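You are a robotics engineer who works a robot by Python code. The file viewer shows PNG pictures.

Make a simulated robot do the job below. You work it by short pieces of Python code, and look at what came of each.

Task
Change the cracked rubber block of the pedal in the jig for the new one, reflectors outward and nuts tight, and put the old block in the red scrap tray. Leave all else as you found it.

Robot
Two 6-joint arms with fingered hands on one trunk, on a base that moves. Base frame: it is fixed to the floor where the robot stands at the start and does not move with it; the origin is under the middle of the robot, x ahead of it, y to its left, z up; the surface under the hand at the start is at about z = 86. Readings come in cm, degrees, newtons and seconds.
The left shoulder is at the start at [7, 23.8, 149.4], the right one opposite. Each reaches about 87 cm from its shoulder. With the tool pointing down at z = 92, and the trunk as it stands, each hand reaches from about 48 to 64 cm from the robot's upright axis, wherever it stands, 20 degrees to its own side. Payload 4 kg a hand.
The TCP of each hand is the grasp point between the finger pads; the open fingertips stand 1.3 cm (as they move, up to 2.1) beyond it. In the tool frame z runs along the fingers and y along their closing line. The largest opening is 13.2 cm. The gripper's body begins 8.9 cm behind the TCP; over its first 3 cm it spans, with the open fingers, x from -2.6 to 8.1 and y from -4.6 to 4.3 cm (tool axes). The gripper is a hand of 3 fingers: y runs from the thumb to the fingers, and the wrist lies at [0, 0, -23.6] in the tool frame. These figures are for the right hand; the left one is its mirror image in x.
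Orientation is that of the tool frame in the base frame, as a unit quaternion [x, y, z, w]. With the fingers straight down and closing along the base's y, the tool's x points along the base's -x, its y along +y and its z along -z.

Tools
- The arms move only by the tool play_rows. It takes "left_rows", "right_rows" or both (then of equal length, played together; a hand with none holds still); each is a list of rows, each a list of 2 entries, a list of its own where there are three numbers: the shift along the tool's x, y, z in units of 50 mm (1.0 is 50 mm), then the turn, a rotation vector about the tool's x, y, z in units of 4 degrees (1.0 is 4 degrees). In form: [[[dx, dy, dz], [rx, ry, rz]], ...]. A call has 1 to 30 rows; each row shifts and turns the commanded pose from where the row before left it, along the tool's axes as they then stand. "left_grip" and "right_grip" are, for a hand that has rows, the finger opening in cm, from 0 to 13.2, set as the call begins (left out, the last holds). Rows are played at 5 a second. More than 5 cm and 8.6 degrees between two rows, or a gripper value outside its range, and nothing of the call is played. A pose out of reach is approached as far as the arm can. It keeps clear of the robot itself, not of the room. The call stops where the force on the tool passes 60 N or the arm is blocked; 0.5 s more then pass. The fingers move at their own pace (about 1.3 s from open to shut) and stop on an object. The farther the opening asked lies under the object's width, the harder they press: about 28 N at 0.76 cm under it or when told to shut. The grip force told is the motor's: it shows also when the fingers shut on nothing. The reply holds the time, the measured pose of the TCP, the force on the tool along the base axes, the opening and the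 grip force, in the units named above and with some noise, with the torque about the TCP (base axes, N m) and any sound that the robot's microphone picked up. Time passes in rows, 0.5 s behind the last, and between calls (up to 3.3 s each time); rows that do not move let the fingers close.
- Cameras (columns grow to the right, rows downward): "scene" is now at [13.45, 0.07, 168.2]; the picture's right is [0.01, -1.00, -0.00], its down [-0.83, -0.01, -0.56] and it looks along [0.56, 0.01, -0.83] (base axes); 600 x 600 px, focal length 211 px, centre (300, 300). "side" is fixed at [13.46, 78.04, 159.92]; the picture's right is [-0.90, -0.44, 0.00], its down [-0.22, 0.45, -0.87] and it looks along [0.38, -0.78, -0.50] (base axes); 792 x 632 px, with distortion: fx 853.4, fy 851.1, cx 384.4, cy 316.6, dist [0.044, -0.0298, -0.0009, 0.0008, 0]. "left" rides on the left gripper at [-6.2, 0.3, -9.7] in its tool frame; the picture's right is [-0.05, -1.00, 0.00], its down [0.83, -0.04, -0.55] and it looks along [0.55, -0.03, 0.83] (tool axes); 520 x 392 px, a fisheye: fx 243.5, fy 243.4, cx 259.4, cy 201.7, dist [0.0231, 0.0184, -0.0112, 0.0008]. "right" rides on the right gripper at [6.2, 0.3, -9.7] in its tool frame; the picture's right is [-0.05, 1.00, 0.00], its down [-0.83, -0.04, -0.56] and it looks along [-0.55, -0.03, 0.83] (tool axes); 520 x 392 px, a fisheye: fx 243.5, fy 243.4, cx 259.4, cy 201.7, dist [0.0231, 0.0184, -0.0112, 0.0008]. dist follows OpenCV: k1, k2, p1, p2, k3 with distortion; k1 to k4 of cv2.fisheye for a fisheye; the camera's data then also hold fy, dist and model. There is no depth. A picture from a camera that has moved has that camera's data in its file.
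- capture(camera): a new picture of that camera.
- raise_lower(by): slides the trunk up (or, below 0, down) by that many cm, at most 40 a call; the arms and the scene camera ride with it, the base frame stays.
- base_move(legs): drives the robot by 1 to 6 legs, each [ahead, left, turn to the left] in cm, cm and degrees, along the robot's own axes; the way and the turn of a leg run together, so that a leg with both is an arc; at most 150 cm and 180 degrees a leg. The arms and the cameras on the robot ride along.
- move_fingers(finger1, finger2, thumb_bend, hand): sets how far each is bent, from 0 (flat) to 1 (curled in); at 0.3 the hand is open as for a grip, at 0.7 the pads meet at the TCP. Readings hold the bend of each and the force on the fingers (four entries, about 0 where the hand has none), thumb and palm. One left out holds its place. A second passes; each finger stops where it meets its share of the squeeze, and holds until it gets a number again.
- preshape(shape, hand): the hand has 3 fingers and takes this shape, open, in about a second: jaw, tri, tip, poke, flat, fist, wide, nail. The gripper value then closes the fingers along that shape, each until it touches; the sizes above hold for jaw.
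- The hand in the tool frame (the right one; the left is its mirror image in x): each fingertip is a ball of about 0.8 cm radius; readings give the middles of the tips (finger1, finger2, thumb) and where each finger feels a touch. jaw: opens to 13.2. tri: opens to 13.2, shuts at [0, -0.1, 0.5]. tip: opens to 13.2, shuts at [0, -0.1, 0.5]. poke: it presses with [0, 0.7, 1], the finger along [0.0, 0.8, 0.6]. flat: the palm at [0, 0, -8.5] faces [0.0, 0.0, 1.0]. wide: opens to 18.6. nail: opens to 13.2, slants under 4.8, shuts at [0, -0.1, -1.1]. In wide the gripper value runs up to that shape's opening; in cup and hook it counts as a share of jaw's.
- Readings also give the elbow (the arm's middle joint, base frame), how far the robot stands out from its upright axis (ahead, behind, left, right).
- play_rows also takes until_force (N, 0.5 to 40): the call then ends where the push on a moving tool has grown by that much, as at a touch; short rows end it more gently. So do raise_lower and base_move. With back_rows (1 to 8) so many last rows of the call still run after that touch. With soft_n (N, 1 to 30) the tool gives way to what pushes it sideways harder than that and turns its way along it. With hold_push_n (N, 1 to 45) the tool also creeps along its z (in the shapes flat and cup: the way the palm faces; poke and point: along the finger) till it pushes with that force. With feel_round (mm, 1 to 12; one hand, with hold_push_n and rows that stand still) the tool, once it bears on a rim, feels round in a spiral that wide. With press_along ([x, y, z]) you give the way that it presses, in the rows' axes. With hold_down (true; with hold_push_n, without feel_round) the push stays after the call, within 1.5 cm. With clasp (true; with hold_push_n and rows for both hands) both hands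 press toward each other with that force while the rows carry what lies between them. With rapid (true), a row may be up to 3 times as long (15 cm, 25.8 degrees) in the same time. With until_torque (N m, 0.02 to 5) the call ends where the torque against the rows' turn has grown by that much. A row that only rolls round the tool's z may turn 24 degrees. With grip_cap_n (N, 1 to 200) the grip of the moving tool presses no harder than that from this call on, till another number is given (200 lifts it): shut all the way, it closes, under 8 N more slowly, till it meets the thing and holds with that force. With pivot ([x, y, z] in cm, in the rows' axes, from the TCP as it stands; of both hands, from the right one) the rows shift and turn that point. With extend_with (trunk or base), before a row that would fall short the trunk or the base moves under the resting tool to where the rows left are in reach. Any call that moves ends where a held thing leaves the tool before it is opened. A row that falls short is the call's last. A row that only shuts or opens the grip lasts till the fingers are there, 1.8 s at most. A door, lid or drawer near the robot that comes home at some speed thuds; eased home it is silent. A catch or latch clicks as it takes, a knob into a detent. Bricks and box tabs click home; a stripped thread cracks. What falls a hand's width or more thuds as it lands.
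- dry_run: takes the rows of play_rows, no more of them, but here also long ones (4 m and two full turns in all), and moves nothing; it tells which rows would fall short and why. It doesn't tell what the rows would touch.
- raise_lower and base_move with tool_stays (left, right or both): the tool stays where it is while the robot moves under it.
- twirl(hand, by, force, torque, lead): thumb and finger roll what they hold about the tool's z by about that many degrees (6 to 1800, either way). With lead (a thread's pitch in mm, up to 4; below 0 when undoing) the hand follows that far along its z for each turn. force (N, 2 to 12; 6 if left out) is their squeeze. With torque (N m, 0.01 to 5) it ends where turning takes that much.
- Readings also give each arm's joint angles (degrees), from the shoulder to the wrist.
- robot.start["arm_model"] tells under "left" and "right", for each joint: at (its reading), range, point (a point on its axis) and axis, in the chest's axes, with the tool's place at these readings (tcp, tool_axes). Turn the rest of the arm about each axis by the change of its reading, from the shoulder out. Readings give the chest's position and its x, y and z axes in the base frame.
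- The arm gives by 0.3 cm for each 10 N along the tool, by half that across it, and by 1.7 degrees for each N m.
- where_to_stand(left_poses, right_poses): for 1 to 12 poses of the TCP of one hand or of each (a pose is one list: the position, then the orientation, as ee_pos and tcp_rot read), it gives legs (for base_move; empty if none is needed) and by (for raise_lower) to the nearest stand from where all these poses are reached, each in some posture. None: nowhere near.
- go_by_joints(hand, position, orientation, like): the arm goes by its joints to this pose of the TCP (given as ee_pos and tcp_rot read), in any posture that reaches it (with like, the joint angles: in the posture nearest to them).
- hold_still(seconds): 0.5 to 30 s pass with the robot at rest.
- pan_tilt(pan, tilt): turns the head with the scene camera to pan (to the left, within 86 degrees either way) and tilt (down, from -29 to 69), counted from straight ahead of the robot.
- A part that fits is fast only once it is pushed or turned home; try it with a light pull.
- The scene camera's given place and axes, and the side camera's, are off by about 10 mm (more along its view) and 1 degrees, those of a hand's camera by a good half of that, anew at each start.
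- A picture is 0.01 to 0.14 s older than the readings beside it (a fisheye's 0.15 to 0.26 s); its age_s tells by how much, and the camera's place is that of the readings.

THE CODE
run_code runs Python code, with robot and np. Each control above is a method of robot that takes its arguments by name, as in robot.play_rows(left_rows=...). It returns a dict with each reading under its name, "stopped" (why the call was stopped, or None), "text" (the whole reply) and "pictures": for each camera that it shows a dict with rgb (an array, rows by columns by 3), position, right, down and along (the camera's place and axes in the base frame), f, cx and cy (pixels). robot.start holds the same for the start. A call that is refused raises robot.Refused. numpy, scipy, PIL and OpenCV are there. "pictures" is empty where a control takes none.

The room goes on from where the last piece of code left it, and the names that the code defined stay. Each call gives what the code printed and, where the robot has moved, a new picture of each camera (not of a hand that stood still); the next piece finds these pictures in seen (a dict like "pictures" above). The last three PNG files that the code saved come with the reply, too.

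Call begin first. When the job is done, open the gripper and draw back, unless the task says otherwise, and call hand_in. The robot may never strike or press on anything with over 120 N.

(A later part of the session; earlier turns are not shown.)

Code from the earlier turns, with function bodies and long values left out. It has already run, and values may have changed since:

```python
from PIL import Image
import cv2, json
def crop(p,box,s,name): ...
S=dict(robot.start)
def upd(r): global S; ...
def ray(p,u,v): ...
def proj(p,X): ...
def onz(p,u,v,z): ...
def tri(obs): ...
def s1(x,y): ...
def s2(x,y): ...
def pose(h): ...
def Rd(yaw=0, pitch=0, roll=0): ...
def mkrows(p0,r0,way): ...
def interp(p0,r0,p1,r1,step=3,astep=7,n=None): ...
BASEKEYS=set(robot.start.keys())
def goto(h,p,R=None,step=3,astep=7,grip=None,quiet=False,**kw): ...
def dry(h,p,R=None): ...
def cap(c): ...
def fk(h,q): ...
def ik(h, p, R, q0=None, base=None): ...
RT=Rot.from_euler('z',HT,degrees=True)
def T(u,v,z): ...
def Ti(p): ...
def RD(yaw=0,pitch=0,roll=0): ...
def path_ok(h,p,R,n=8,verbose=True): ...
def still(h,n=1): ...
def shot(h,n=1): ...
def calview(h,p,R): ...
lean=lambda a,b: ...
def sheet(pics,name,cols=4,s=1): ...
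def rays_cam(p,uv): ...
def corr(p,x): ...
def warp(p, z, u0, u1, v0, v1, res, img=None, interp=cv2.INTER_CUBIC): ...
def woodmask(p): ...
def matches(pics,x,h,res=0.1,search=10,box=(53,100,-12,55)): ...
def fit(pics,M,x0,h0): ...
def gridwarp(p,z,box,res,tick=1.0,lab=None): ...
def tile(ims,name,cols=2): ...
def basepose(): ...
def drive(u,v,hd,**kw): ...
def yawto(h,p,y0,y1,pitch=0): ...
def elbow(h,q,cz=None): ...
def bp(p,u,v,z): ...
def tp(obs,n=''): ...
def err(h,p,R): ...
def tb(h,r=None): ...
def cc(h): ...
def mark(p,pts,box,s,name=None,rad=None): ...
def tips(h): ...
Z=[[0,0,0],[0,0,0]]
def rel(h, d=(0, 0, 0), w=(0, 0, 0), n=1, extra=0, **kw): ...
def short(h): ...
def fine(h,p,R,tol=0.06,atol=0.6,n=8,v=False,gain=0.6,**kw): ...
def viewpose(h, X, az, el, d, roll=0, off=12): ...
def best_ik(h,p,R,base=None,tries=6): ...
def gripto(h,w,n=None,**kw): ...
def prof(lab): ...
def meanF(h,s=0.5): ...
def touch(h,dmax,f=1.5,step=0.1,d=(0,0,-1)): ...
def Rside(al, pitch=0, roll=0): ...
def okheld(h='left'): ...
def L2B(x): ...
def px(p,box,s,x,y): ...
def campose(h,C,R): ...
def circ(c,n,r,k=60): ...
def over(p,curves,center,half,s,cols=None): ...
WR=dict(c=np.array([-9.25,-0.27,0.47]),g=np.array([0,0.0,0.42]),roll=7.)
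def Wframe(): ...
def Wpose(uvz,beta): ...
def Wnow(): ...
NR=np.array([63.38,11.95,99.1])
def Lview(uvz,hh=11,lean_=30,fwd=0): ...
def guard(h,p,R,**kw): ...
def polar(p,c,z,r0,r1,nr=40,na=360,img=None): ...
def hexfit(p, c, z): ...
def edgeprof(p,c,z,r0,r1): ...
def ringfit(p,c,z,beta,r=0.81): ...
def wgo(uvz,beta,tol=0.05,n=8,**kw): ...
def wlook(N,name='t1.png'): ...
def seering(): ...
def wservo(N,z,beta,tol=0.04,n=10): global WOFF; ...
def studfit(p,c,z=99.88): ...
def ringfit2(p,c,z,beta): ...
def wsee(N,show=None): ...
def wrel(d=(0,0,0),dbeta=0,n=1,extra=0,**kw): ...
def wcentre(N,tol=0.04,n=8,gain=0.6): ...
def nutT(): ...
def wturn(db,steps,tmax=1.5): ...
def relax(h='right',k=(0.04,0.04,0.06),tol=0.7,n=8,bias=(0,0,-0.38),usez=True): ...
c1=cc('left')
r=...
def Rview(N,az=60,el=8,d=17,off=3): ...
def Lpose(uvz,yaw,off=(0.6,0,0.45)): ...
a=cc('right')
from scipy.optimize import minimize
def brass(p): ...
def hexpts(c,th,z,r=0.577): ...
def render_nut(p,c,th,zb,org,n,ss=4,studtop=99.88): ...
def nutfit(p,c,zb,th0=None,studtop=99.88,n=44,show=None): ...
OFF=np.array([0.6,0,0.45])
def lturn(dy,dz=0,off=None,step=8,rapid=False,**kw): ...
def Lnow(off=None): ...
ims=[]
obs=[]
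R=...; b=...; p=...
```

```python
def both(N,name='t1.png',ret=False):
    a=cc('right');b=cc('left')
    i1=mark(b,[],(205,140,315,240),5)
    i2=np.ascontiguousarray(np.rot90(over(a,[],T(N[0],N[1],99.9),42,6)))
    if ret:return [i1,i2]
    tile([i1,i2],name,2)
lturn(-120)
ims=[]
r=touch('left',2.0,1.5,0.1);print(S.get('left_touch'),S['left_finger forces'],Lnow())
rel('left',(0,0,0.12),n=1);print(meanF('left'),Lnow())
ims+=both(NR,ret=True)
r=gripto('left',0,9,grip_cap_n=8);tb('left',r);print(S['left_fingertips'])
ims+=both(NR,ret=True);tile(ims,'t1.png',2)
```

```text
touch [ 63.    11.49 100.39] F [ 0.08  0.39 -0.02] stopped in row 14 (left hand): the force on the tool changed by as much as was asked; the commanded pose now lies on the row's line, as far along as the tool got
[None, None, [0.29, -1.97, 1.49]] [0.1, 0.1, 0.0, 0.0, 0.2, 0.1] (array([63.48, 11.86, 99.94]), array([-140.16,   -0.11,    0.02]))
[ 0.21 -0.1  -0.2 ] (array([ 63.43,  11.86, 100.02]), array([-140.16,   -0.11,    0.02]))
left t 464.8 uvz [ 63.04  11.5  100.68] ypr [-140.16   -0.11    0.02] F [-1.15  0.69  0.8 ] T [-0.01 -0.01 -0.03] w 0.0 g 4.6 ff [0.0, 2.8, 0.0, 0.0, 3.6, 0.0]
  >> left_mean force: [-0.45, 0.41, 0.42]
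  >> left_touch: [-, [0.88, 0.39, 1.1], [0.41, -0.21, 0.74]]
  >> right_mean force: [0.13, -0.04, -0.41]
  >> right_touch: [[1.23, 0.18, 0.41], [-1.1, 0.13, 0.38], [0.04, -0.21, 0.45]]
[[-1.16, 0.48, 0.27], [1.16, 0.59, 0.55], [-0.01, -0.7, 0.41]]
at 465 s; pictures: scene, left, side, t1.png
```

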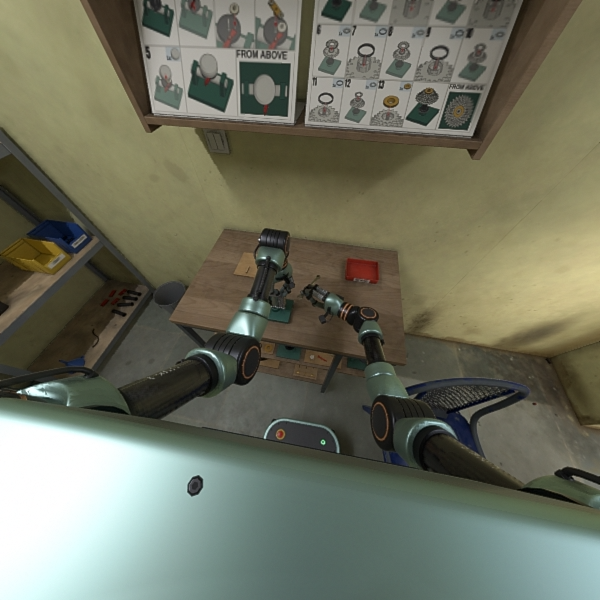

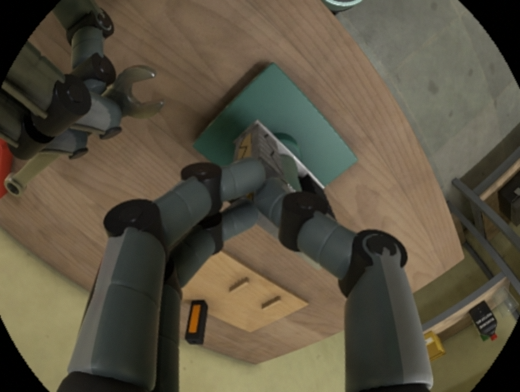

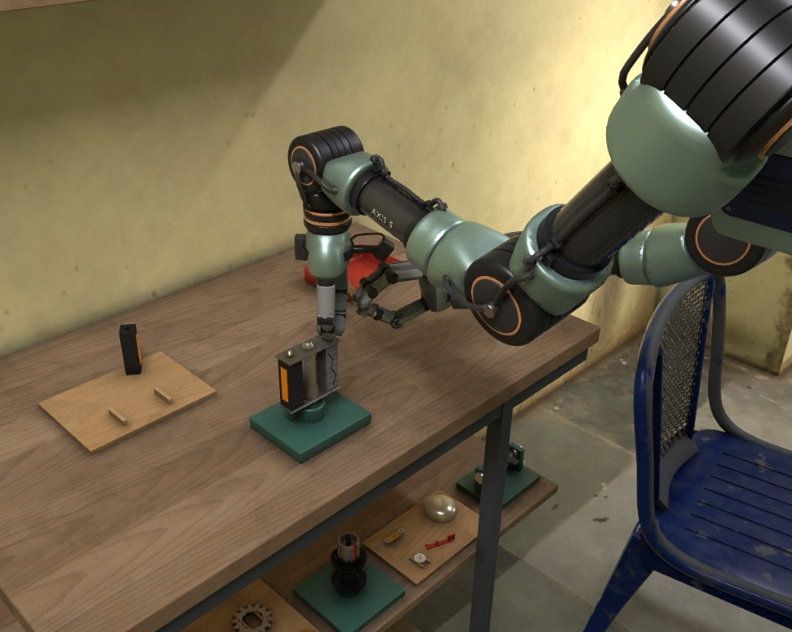

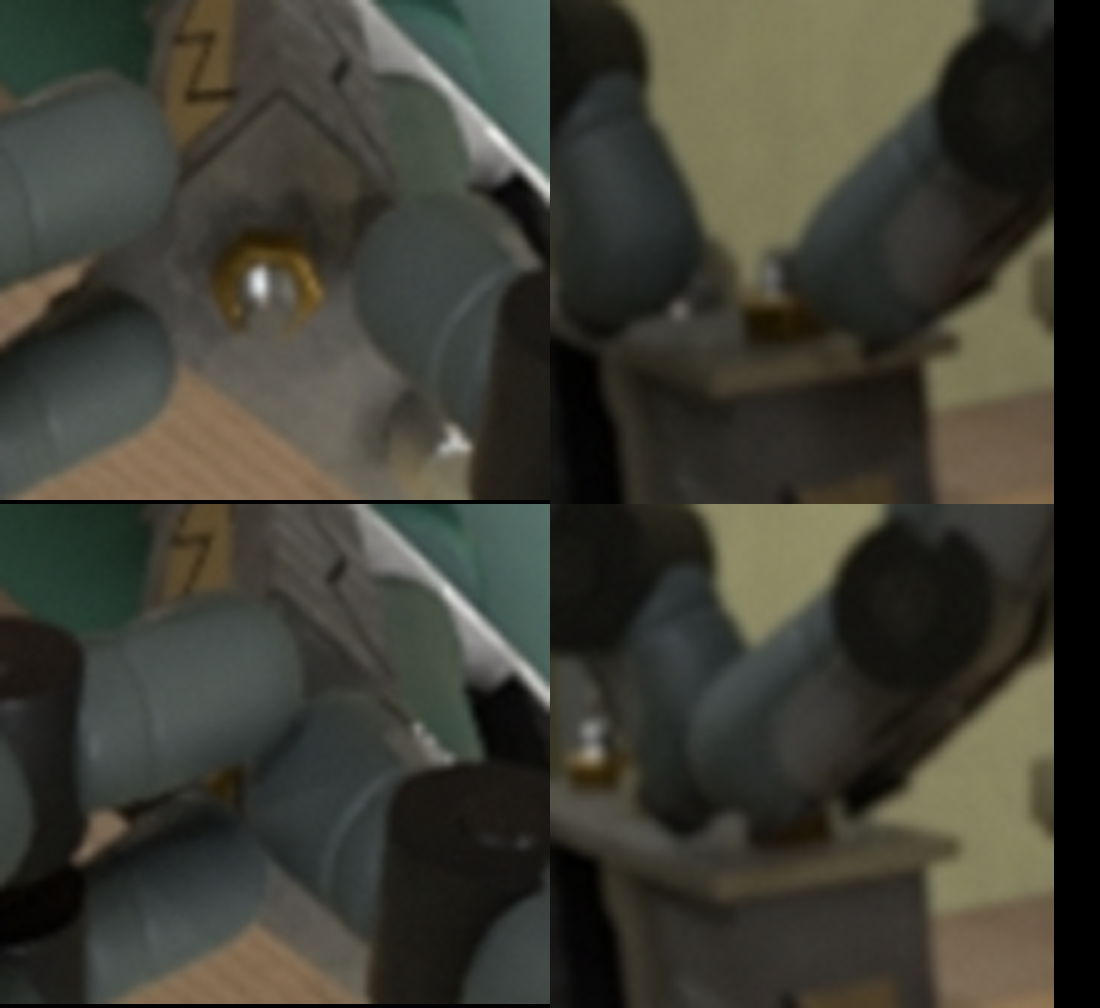

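```python
gripto('left',1.5,5)
rel('left',(0,0,5),n=4);lturn(50)
upd(robot.preshape(shape='nail',hand='left'));gripto('left',1.3,8)
lturn(-50)
OFF=np.array([0.6,0,-0.33])
p,R=Lpose((NR[0],NR[1],100.6),-140,OFF);guard('left',p,R,step=1)
upd(robot.hold_still(seconds=.5));b=cc('left');c,th,e=nutfit(b,NR,98.88);p,R=pose('left');print(c,R.inv().apply(T(c[0],c[1],99.36)-p))
ims=[]
r=touch('left',2.2,1.8,0.1);print(S.get('left_touch'),S['left_finger forces'],Lnow())
rel('left',(0,0,0.12),n=1);print(meanF('left'),Lnow())
ims+=both(NR,ret=True)
r=gripto('left',0,9,grip_cap_n=10);tb('left',r);print(S['left_fingertips'])
ims+=both(NR,ret=True);tile(ims,'t1.png',2)
```

```text
left t 479.6 uvz [ 62.86  11.55 100.21] ypr [-139.82   -0.09    0.14] F [0.36 0.53 0.  ] T [ 0.02 -0.   -0.02] w 1.37 g 0.0 ff [0.0, 0.1, 0.0, 0.1, 0.0, 0.1]
  >> right_touch: [[1.24, 0.21, 0.34], [-1.04, 0.09, 0.43], [-0.02, -0.33, 0.31]]
[63.5 12.1] [ 0.83 -0.05  0.88]
touch [62.9  11.37 98.79] F [-0.62  0.87  1.32] stopped in row 19 (left hand): the force on the tool changed by as much as was asked; the commanded pose now lies on the row's line, as far along as the tool got
[None, None, [-0.01, -1.58, -0.3]] [0.1, 0.1, 0.0, 0.0, 1.4, 0.0] (array([63.35, 11.76, 99.13]), array([-139.82,   -0.09,    0.14]))
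[0.17 0.17 0.22] (array([63.38, 11.92, 99.32]), array([-139.82,   -0.09,    0.14]))
left t 488.4 uvz [62.88 11.56 99.  ] ypr [-139.82   -0.09    0.14] F [ 0.53 -0.36  2.6 ] T [0.03 0.02 0.  ] w 0.24 g 5.0 ff [0.0, 4.2, 0.0, 0.0, 3.8, 0.0]
  >> left_mean force: [0.5, -0.06, 0.76]
  >> left_touch: [-, [0.75, 0.49, -0.3], [0.53, -0.59, -0.32]]
  >> right_mean force: [0.06, 0.05, -0.47]
  >> right_touch: [[1.18, 0.21, 0.41], [-1.11, 0.04, 0.34], [0.01, -0.33, 0.41]]
[[-1.22, 0.59, -1.29], [1.23, 1.05, -0.92], [0.09, -1.2, -1.21]]
at 488 s; pictures: scene, left, side, t1.png
```

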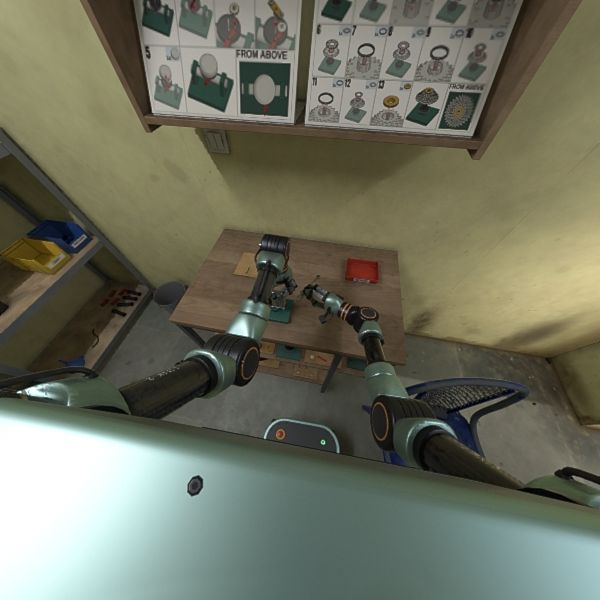

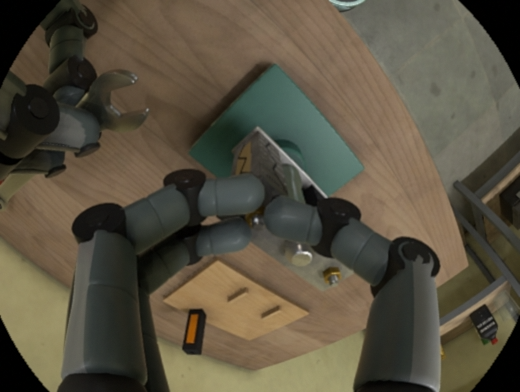

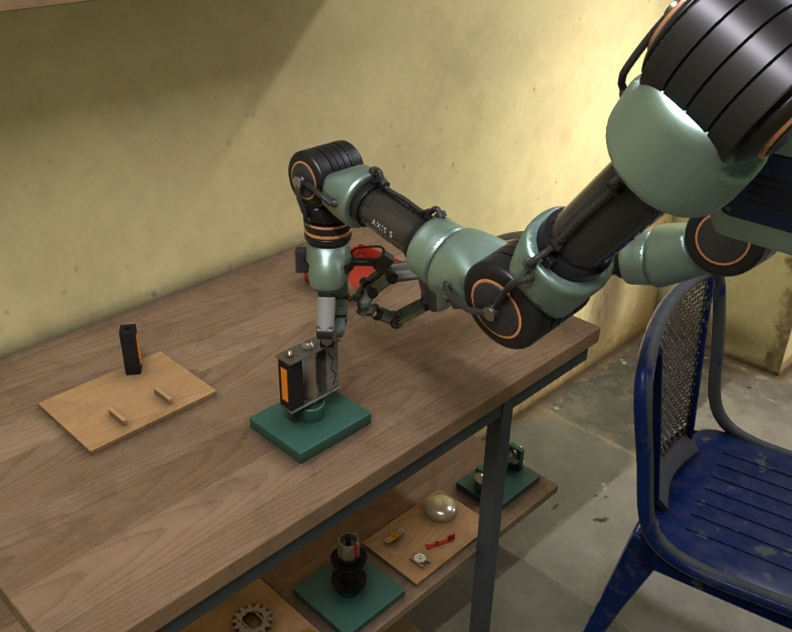

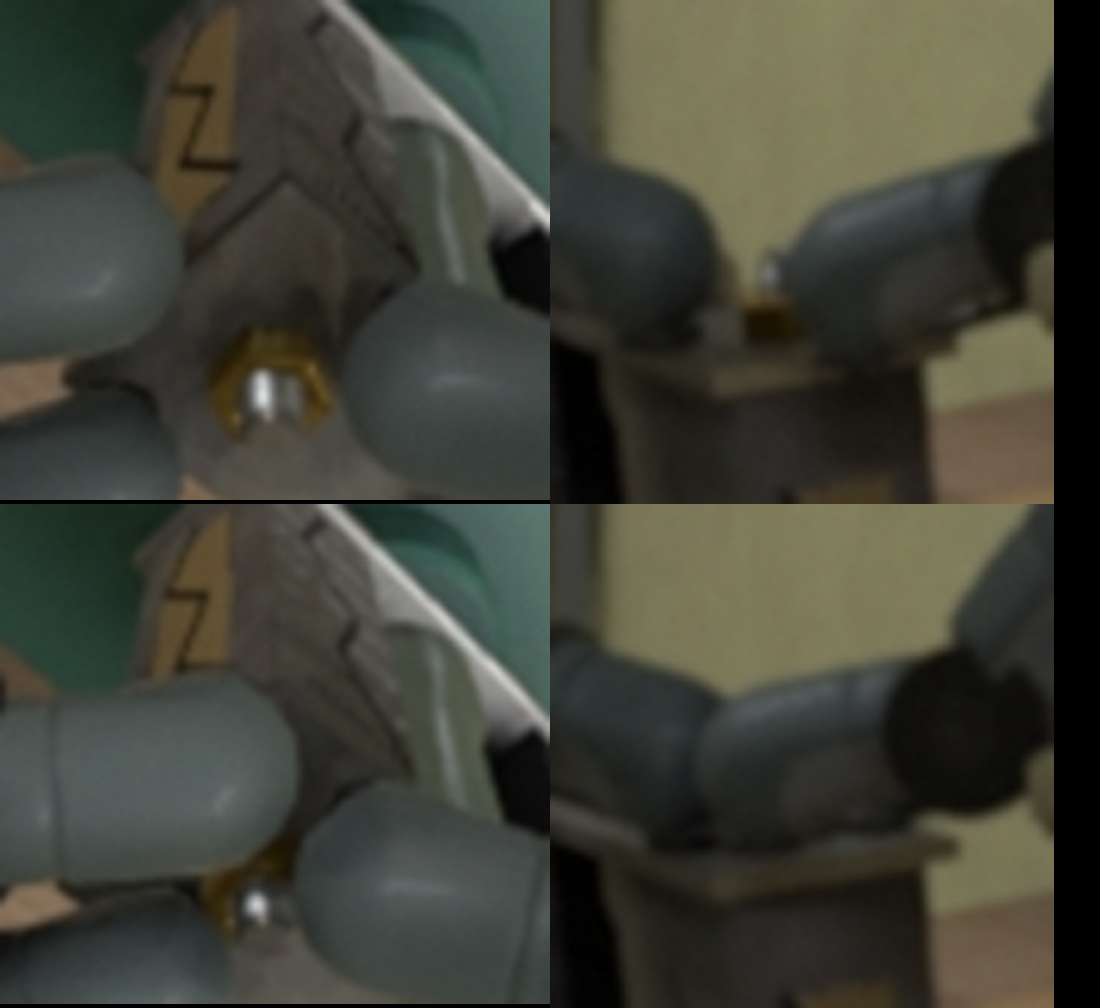

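```python
def st(h='left'):
    t=S.get(h+'_touch');print('   yaw',short(h)[3].round(1),'z',short(h)[2].round(2),'w',S[h+'_width'],'g',S[h+'_grip_force'],'ff',np.array(S[h+'_finger forces'])[[0,1,4]],'F',Ti(S[h+'_contact_force']),'Tz',S[h+'_wrist_torque'][2],'touch',t)
def upd(r):
    for h in ('left','right'):S.pop(h+'_touch',None)
    for k,v in r.items():
        if k!='pictures': S[k]=v
    return r
r=gripto('left',0,5,grip_cap_n=14);st()
for i in range(3):
    lturn(10,step=5);st()
gripto('left',1.2,4);st()
upd(robot.hold_still(seconds=.5));b=cc('left')
tile([gridwarp(b,99.36,(62,65,10.5,13.5),0.006,0.5)]+both(NR,ret=True),'t1.png',3)
```

```text
yaw -139.8 z 99.01 w 0.18 g 5.9 ff [0.  5.  4.6] F [0.55 0.59 0.6 ] Tz 0.03 touch [None, [0.76, 0.56, -0.31], [0.43, -0.62, -0.34]]
   yaw -130.1 z 99.01 w 0.11 g 6.3 ff [0.  4.4 3.9] F [0.77 0.23 1.2 ] Tz 0.0 touch [None, [0.67, 0.56, -0.36], [0.42, -0.39, -0.35]]
   yaw -120.2 z 98.87 w 0.09 g 6.2 ff [0.  4.5 4.9] F [-0.89 -0.17  0.9 ] Tz -0.01 touch [None, [0.73, 0.52, -0.41], [0.54, -0.48, -0.48]]
   yaw -109.9 z 98.89 w 0.09 g 8.8 ff [0.  5.8 5.6] F [0.11 0.66 0.8 ] Tz -0.09 touch [None, [0.9, 0.56, -0.37], [0.33, -0.51, -0.35]]
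   yaw -109.9 z 98.87 w 1.17 g 0.1 ff [0.1 0.1 0.1] F [-0.39 -0.43 -0.7 ] Tz -0.01 touch None
at 494 s; pictures: scene, left, side, t1.png
```

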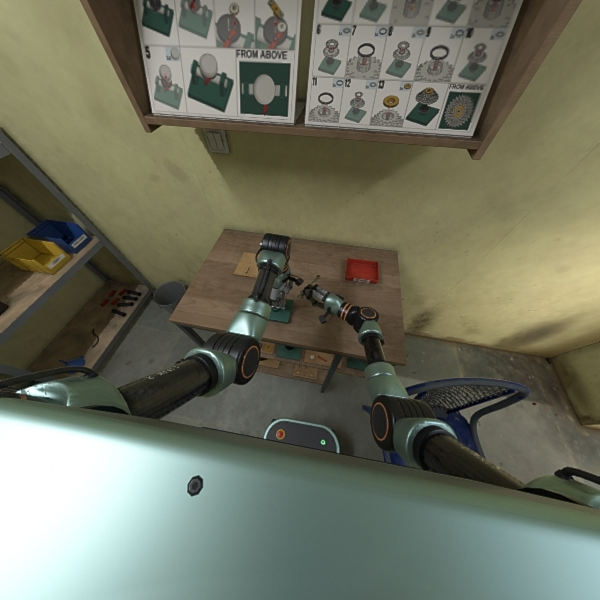

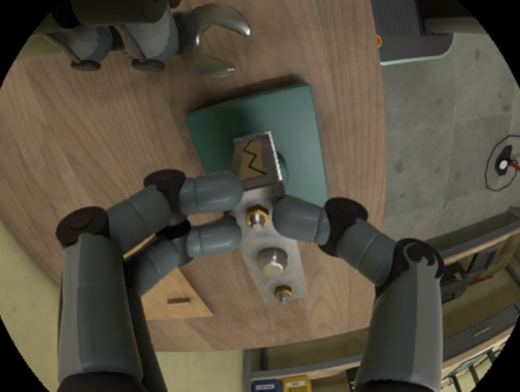

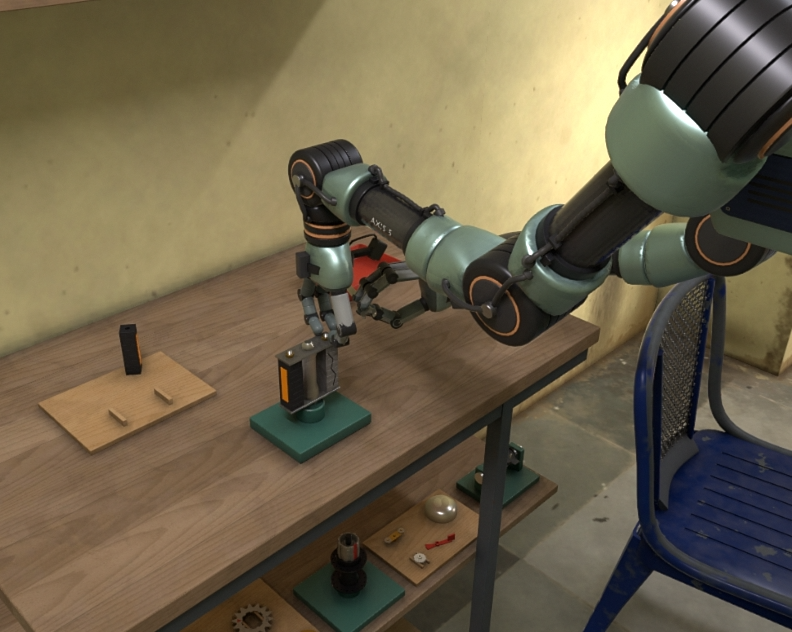

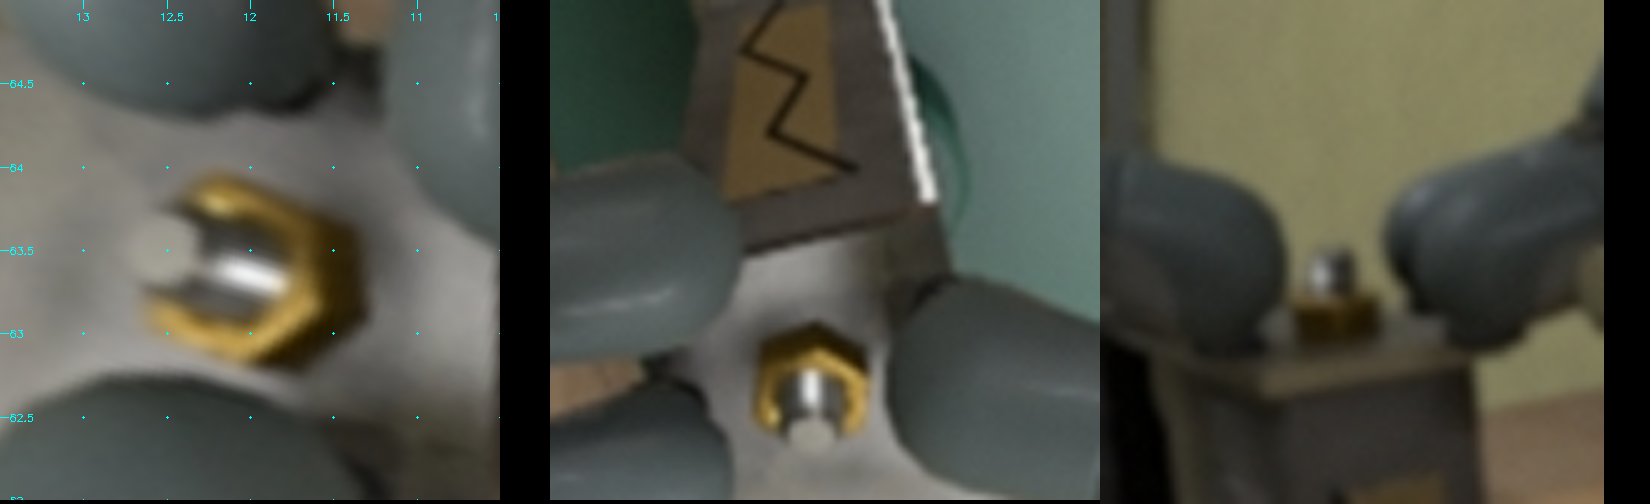

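```python
r=gripto('left',0,8,grip_cap_n=200);st();print([l for l in r['text'].split('\n') if l.split(':')[0] not in BASEKEYS])
r=gripto('left',0,8);st();print(S['left_fingertips'],S['left_bend'])
for i in range(3):
    lturn(10,step=5);st()
ims=both(NR,ret=True)
gripto('left',1.2,4);st()
upd(robot.hold_still(seconds=.5));b=cc('left')
tile(ims+both(NR,ret=True),'t1.png',2)
```

```text
yaw -109.9 z 98.97 w 0.01 g 27.7 ff [ 0.  16.7 23.5] F [-2.58  1.93  1.8 ] Tz -0.02 touch [None, [0.95, 0.61, -0.27], [0.15, -0.57, -0.39]]
['left_mean force: [-1.41, 0.83, 1.01]', 'left_touch: [-, [0.95, 0.61, -0.27], [0.15, -0.57, -0.39]]', 'right_mean force: [0.15, 0.07, -0.6]', 'right_touch: [[1.21, 0.08, 0.41], [-1.08, 0.1, 0.37], [0.03, -0.37, 0.44]]', "left joints allow a turn about the tool's z of: [150.0, -180.0]"]
   yaw -109.9 z 98.97 w 0.01 g 27.6 ff [ 0.  16.7 23.4] F [-2.8   0.61  1.1 ] Tz -0.05 touch [None, [0.99, 0.6, -0.28], [0.22, -0.48, -0.4]]
[[-1.14, -0.13, -1.45], [1.2, 1.18, -1.07], [0.03, -1.07, -1.09]] [0.8, 0.73, 0.88]
   yaw -100.3 z 99.02 w 0.01 g 28.4 ff [ 0.  17.  24.6] F [-3.59  1.83  2.9 ] Tz -0.01 touch [None, [0.92, 0.61, -0.31], [0.2, -0.49, -0.44]]
   yaw -90.2 z 98.94 w 0.01 g 28.2 ff [ 0.1 17.1 24.2] F [-2.85  0.07  3.3 ] Tz -0.01 touch [None, [0.93, 0.56, -0.25], [0.27, -0.54, -0.43]]
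   yaw -80.1 z 98.87 w 0.01 g 27.8 ff [ 0.  17.1 23.9] F [-2.76  0.83  2.9 ] Tz -0.05 touch [None, [0.84, 0.63, -0.31], [0.22, -0.48, -0.43]]
   yaw -80.1 z 98.88 w 1.17 g 0.0 ff [0. 0. 0.] F [-0.6   0.24 -0.2 ] Tz 0.0 touch None
at 504 s; pictures: scene, left, side, t1.png
```

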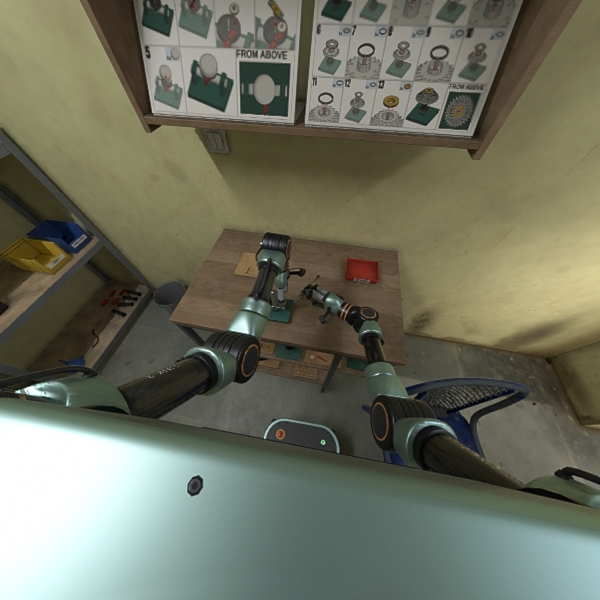

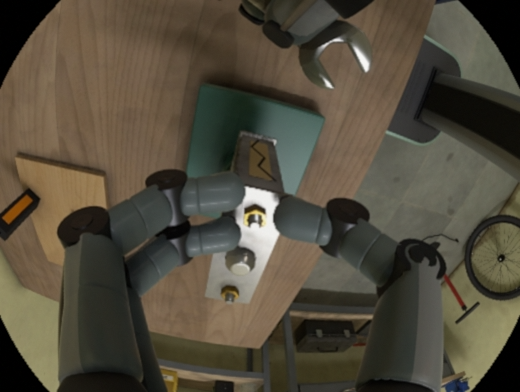

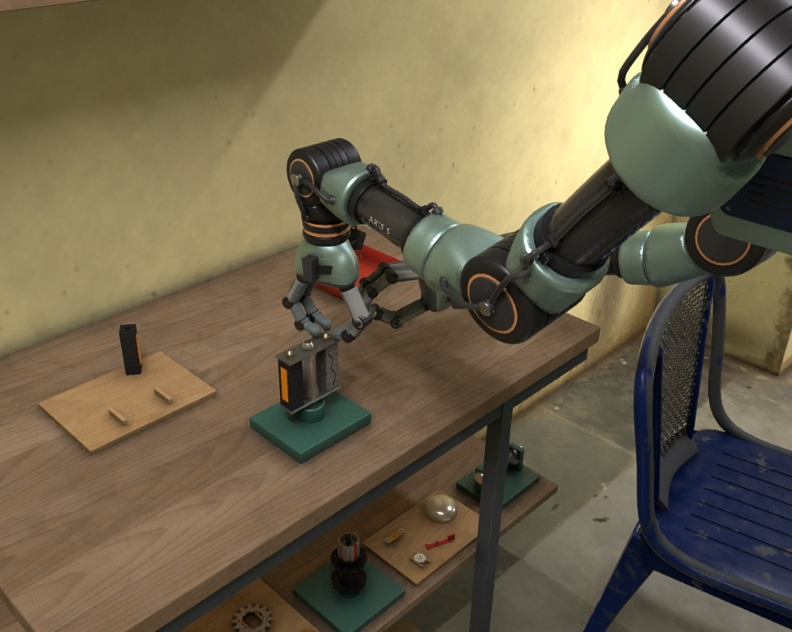

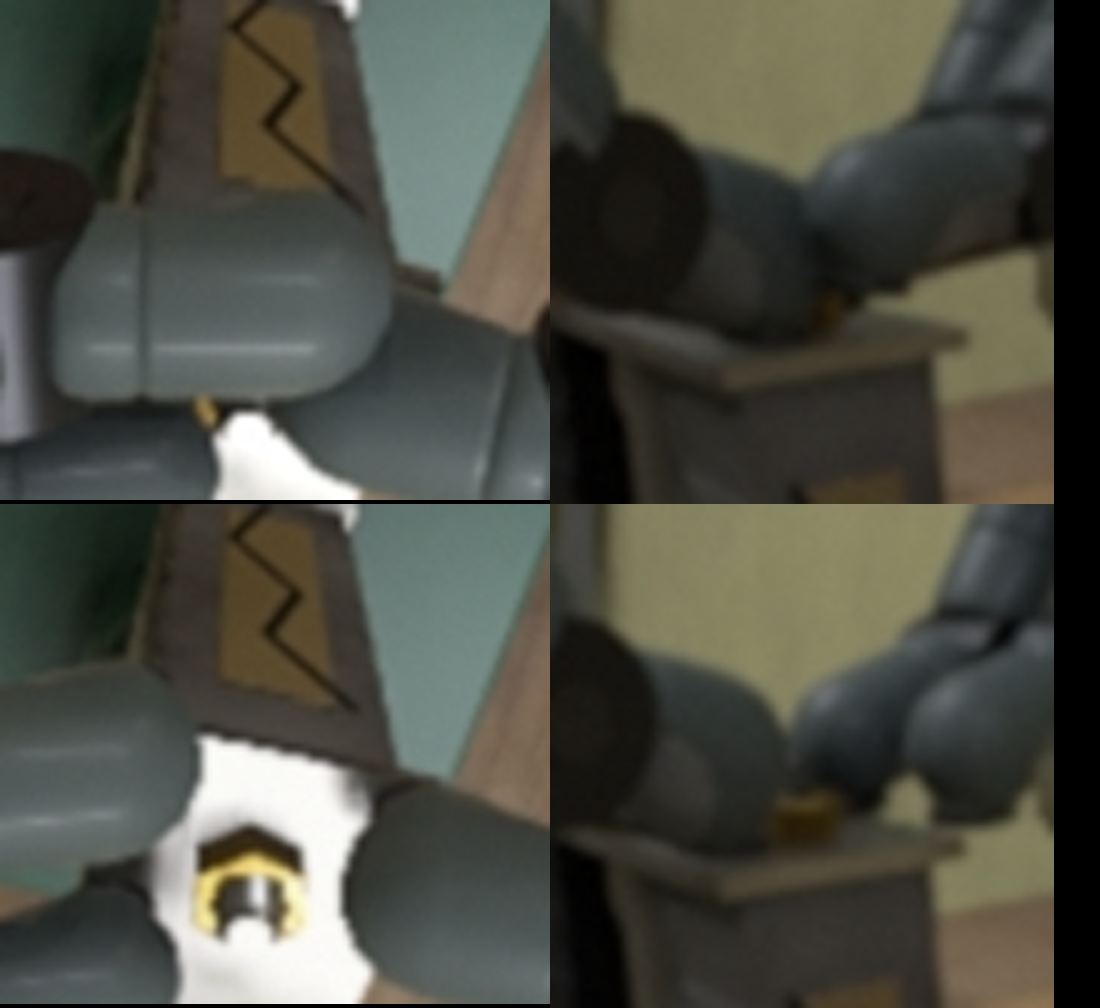

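```python
import time
def trows(dy,dz=0,step=8.3):
    n=int(np.ceil(abs(dy)/step));return [[[0,0,float(-dz/n/5)],[0,0,float(-dy/n/4)]]]*n
def stroke(dy,dz=0,op=1.2,capn=200,v=True,fmax=9):
    r=upd(robot.play_rows(left_rows=[Z]*5+trows(dy,dz),left_grip=0,grip_cap_n=capn,pivot=[float(x) for x in OFF]))
    if v:st()
    bad=r['stopped'] or 'out of reach' in r['text'] or np.linalg.norm(S['left_contact_force'])>fmax
    for l in r['text'].split('\n'):
        if l.split(':')[0] not in BASEKEYS and not any(k in l for k in('touch:','mean force','joints allow')) and not l.startswith('at '):print('   >>',l)
    return not bad
def back(dy,dz=0,op=1.2):
    r=upd(robot.play_rows(left_rows=[Z]*4+trows(dy,dz),left_grip=op,pivot=[float(x) for x in OFF]))
    bad=r['stopped'] or 'out of reach' in r['text'] or np.linalg.norm(S['left_contact_force'])>4
    if bad:tb('left',r)
    return not bad
def nutside(N,a=None,s=10):
    a=a or cc('right')
    zs=np.arange(98.5,100.6,0.5);d=T(*N)-a['position'];d[2]=0;e=np.cross(d/np.linalg.norm(d),[0,0,1])
    res=0.008;hs=np.arange(-1.6,1.6,res);zz=np.arange(101.0,98.4,-res)
    X=T(N[0],N[1],0)+hs[None,:,None]*e+zz[:,None,None]*np.array([0,0,1])
    uv=proj(a,X.reshape(-1,3)).reshape(len(zz),len(hs),2).astype(np.float32)
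    w=cv2.remap(np.asarray(a['rgb']).astype(np.uint8),uv[...,0],uv[...,1],cv2.INTER_CUBIC)
    w=np.clip((w/255.)**0.7*255*1.15,0,255).astype(np.uint8)
    for z in np.arange(98.5,101,0.25):
        y=int((101-z)/res);cv2.line(w,(0,y),(14,y),(0,255,255),1);cv2.line(w,(385,y),(400,y),(0,255,255),1)
        if z%0.5==0:cv2.putText(w,'%g'%z,(16,y+4),0,.4,(0,255,255))
    return w
t0=time.time();NT={'R':30,'L':0}
back(-60);ims=[nutside(NR)]
for i in range(6):
    if not stroke(60,0.012):break
    NT['R']+=60
    if not back(-60):break
print(time.time()-t0,NT)
ims+=[nutside(NR),mark(cc('left'),[],(215,180,295,245),5)];tile(ims,'t1.png',3)
```

```text
yaw -79.8 z 98.92 w 0.0 g 28.7 ff [ 0.  17.1 26.3] F [-3.34 -2.07  1.5 ] Tz 0.0 touch [None, [0.78, 0.62, -0.29], [0.22, -0.48, -0.46]]
   yaw -79.9 z 98.94 w 0.0 g 28.3 ff [ 0.1 18.  28.3] F [-3.85  0.29  4.1 ] Tz 0.01 touch [None, [0.69, 0.56, -0.21], [0.19, -0.45, -0.49]]
   yaw -80.1 z 98.94 w 0.0 g 27.8 ff [ 0.1 18.1 27.3] F [-1.91  0.78  3.2 ] Tz 0.03 touch [None, [0.8, 0.61, -0.24], [0.24, -0.5, -0.42]]
   yaw -80.2 z 99.07 w 0.0 g 28.6 ff [ 0.1 18.5 25.7] F [-2.35  0.85  3.  ] Tz 0.03 touch [None, [0.71, 0.63, -0.21], [0.24, -0.48, -0.38]]
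   yaw -80.0 z 98.79 w 0.01 g 27.8 ff [ 0.  18.4 26.1] F [-2.63 -1.33  2.8 ] Tz 0.01 touch [None, [0.72, 0.62, -0.26], [0.27, -0.4, -0.41]]
   yaw -79.8 z 99.06 w 0.0 g 27.7 ff [ 0.1 17.6 25. ] F [-2.01  0.43  1.5 ] Tz -0.02 touch [None, [0.73, 0.6, -0.27], [0.19, -0.52, -0.5]]
75.00208592414856 {'R': 390, 'L': 0}
at 553 s; pictures: scene, left, side, t1.png
```

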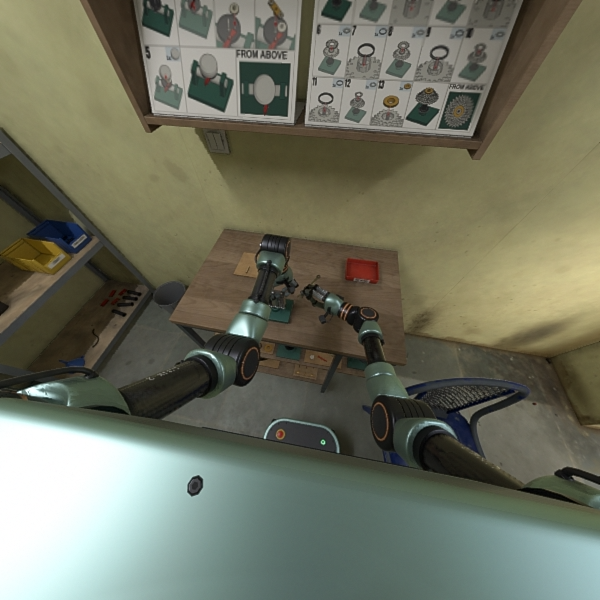

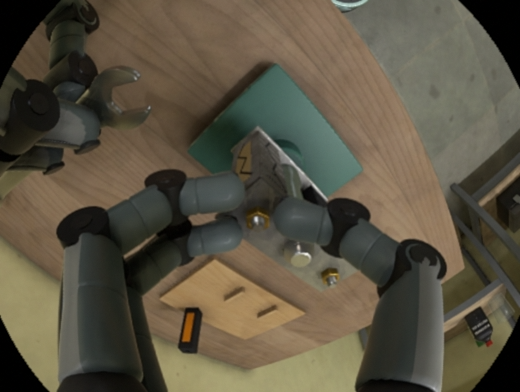

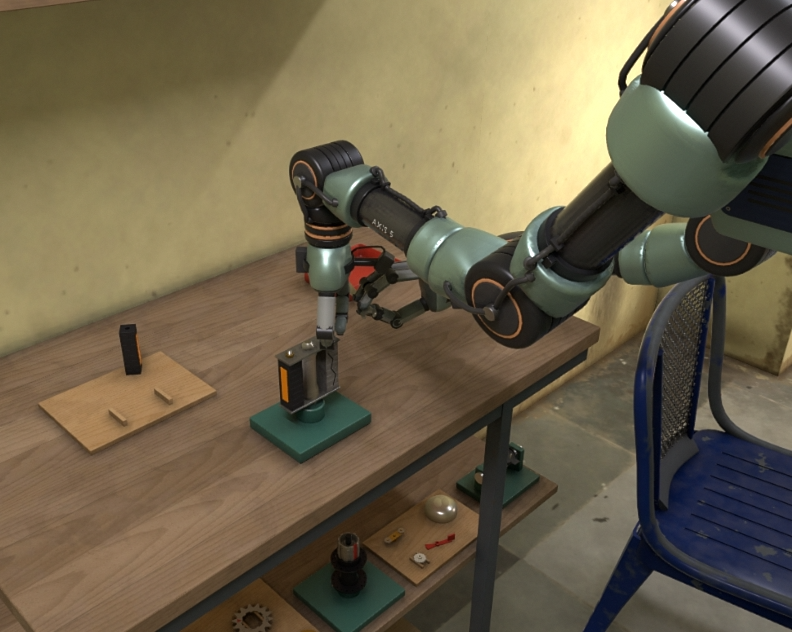

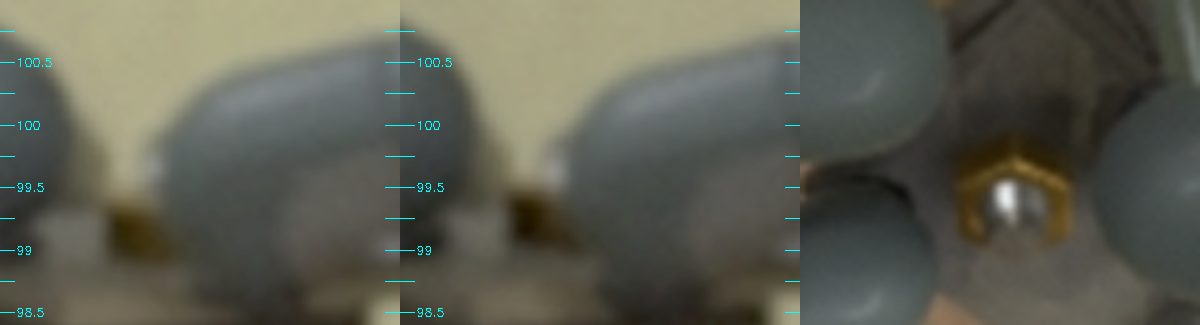

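```python
def stroke(dy,dz=0,capn=200,v=True,fmax=10,nz=4):
    r=upd(robot.play_rows(left_rows=[Z]*nz+trows(dy,dz,8.0),left_grip=0,grip_cap_n=capn,pivot=[float(x) for x in OFF]))
    if v:st()
    bad=r['stopped'] or 'out of reach' in r['text'] or np.linalg.norm(S['left_contact_force'])>fmax or max(S['left_finger forces'])<1
    for l in r['text'].split('\n'):
        if l.split(':')[0] not in BASEKEYS and not any(k in l for k in('touch:','mean force','joints allow')) and not l.startswith('at '):print('   >>',l)
    return not bad
def back(dy,dz=0,op=1.2,look=None):
    r=upd(robot.play_rows(left_rows=[Z]*4+trows(dy,dz,20),left_grip=op,pivot=[float(x) for x in OFF],rapid=True))
    bad=r['stopped'] or 'out of reach' in r['text'] or np.linalg.norm(S['left_contact_force'])>4
    if bad:tb('left',r)
    return not bad
def nutpic():return mark(cc('left'),[],(215,180,295,245),5)
ims=[];t0=time.time()
for i in range(24):
    if not stroke(60,0.018,v=(i%3==0)):st();break
    NT['R']+=60
    if i%6==5:
        gripto('left',1.3,4);lturn(-20);ims+=[nutside(NR)];lturn(-40);ims+=[nutpic()]
    elif not back(-60):break
print(time.time()-t0,NT)
tile(ims,'t1.png',4)
```

```text
yaw -80.0 z 99.0 w 0.0 g 25.3 ff [ 0.  15.5 19.6] F [-1.65  0.96  3.7 ] Tz 0.02 touch [None, [0.7, 0.63, -0.37], [0.33, -0.53, -0.35]]
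   yaw -80.0 z 99.03 w 0.01 g 21.0 ff [ 0.  13.6 13.5] F [-1.73 -2.2   2.  ] Tz -0.03 touch [None, [0.9, 0.56, -0.71], [0.44, -0.4, -0.32]]
   yaw -79.9 z 98.97 w 0.03 g 25.0 ff [ 0.  15.4 14.6] F [-0.93 -0.39  1.5 ] Tz 0.0 touch [None, [0.89, 0.66, -0.59], [0.37, -0.41, -0.49]]
   yaw -80.3 z 99.03 w 0.01 g 5.2 ff [0.  7.1 8.6] F [ 1.35 -1.68  0.2 ] Tz -0.04 touch [None, [0.97, 0.45, -0.67], [0.37, -0.51, -0.73]]
   yaw -80.1 z 98.98 w 0.0 g 28.1 ff [ 0.  21.1 34.2] F [-3.18  0.49  3.1 ] Tz 0.03 touch [None, [0.89, 0.47, -0.8], [0.18, -0.37, -0.67]]
   yaw -80.2 z 98.89 w 0.01 g 27.6 ff [ 0.  19.  33.5] F [-2.01  0.75  3.5 ] Tz 0.02 touch [None, [0.9, 0.49, -0.89], [0.21, -0.37, -0.81]]
   yaw -80.1 z 98.94 w 0.0 g 27.9 ff [ 0.1 17.7 31.2] F [-3.67  0.03  2.7 ] Tz 0.02 touch [None, [0.76, 0.51, -0.92], [0.21, -0.28, -0.84]]
   yaw -79.8 z 99.03 w 0.01 g 27.5 ff [ 0.1 23.4 32.8] F [-0.86 -1.62  1.6 ] Tz 0.0 touch [None, [0.91, 0.47, -0.86], [0.11, -0.35, -0.9]]
288.6826386451721 {'R': 1830, 'L': 0}
at 704 s; pictures: scene, side, t1.png
```

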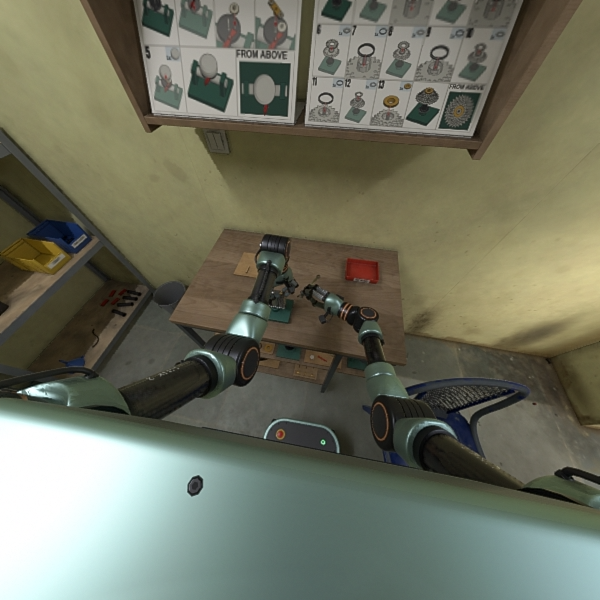

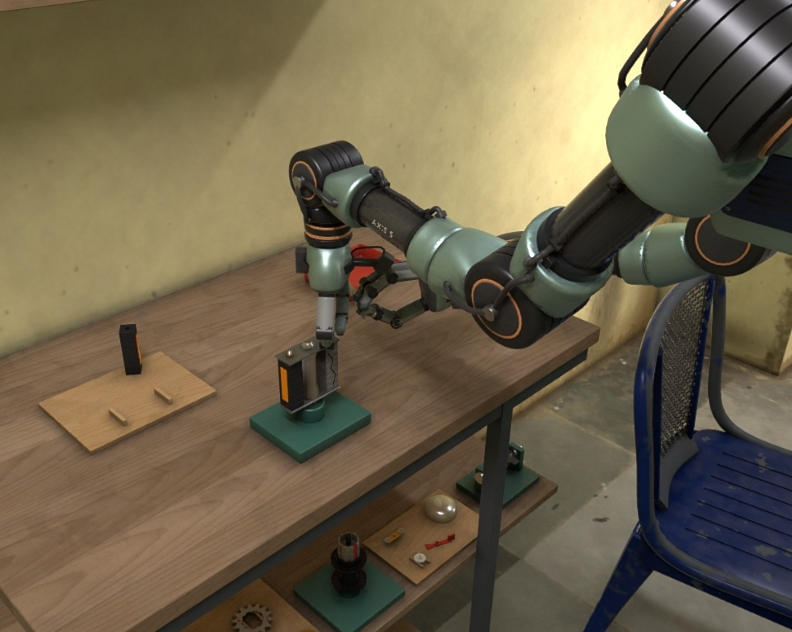

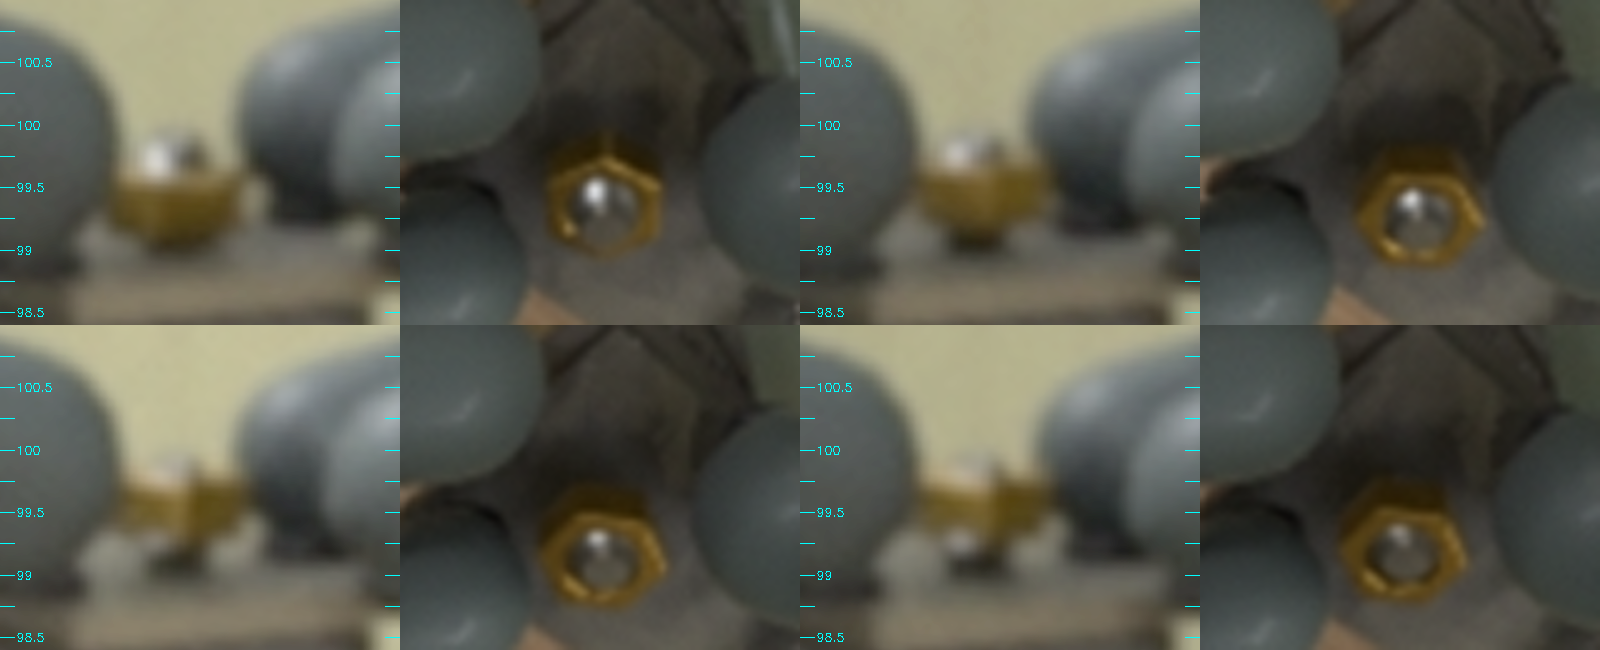

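```python
for d in (0,0.0004,0.001,0.002,0.004,0.006,0.014):
    r=robot.dry_run(left_rows=[[[0,0,-d],[0,0,0]]]*30);print(d,round(d*150,2),r['text'].split('\n')[1][-75:])
```

```text
0 0 ase frame): [[62.9, -9.1, 100.0], [65.2, -8.3, 100.0], [62.9, -5.9, 100.1]]
0.0004 0.06 ase frame): [[62.9, -9.1, 100.0], [65.2, -8.3, 100.0], [62.9, -5.9, 100.1]]
0.001 0.15 ase frame): [[62.9, -9.1, 100.3], [65.2, -8.3, 100.3], [62.9, -5.9, 100.4]]
0.002 0.3 ase frame): [[62.9, -9.1, 100.3], [65.2, -8.3, 100.3], [62.9, -5.9, 100.4]]
0.004 0.6 ase frame): [[62.9, -9.1, 100.6], [65.2, -8.3, 100.6], [62.9, -5.9, 100.7]]
0.006 0.9 ase frame): [[62.9, -9.1, 100.9], [65.2, -8.3, 100.9], [62.9, -5.9, 101.0]]
0.014 2.1 ase frame): [[62.9, -9.1, 102.1], [65.2, -8.3, 102.1], [62.9, -5.9, 102.2]]
at 704 s; pictures: scene, side
```

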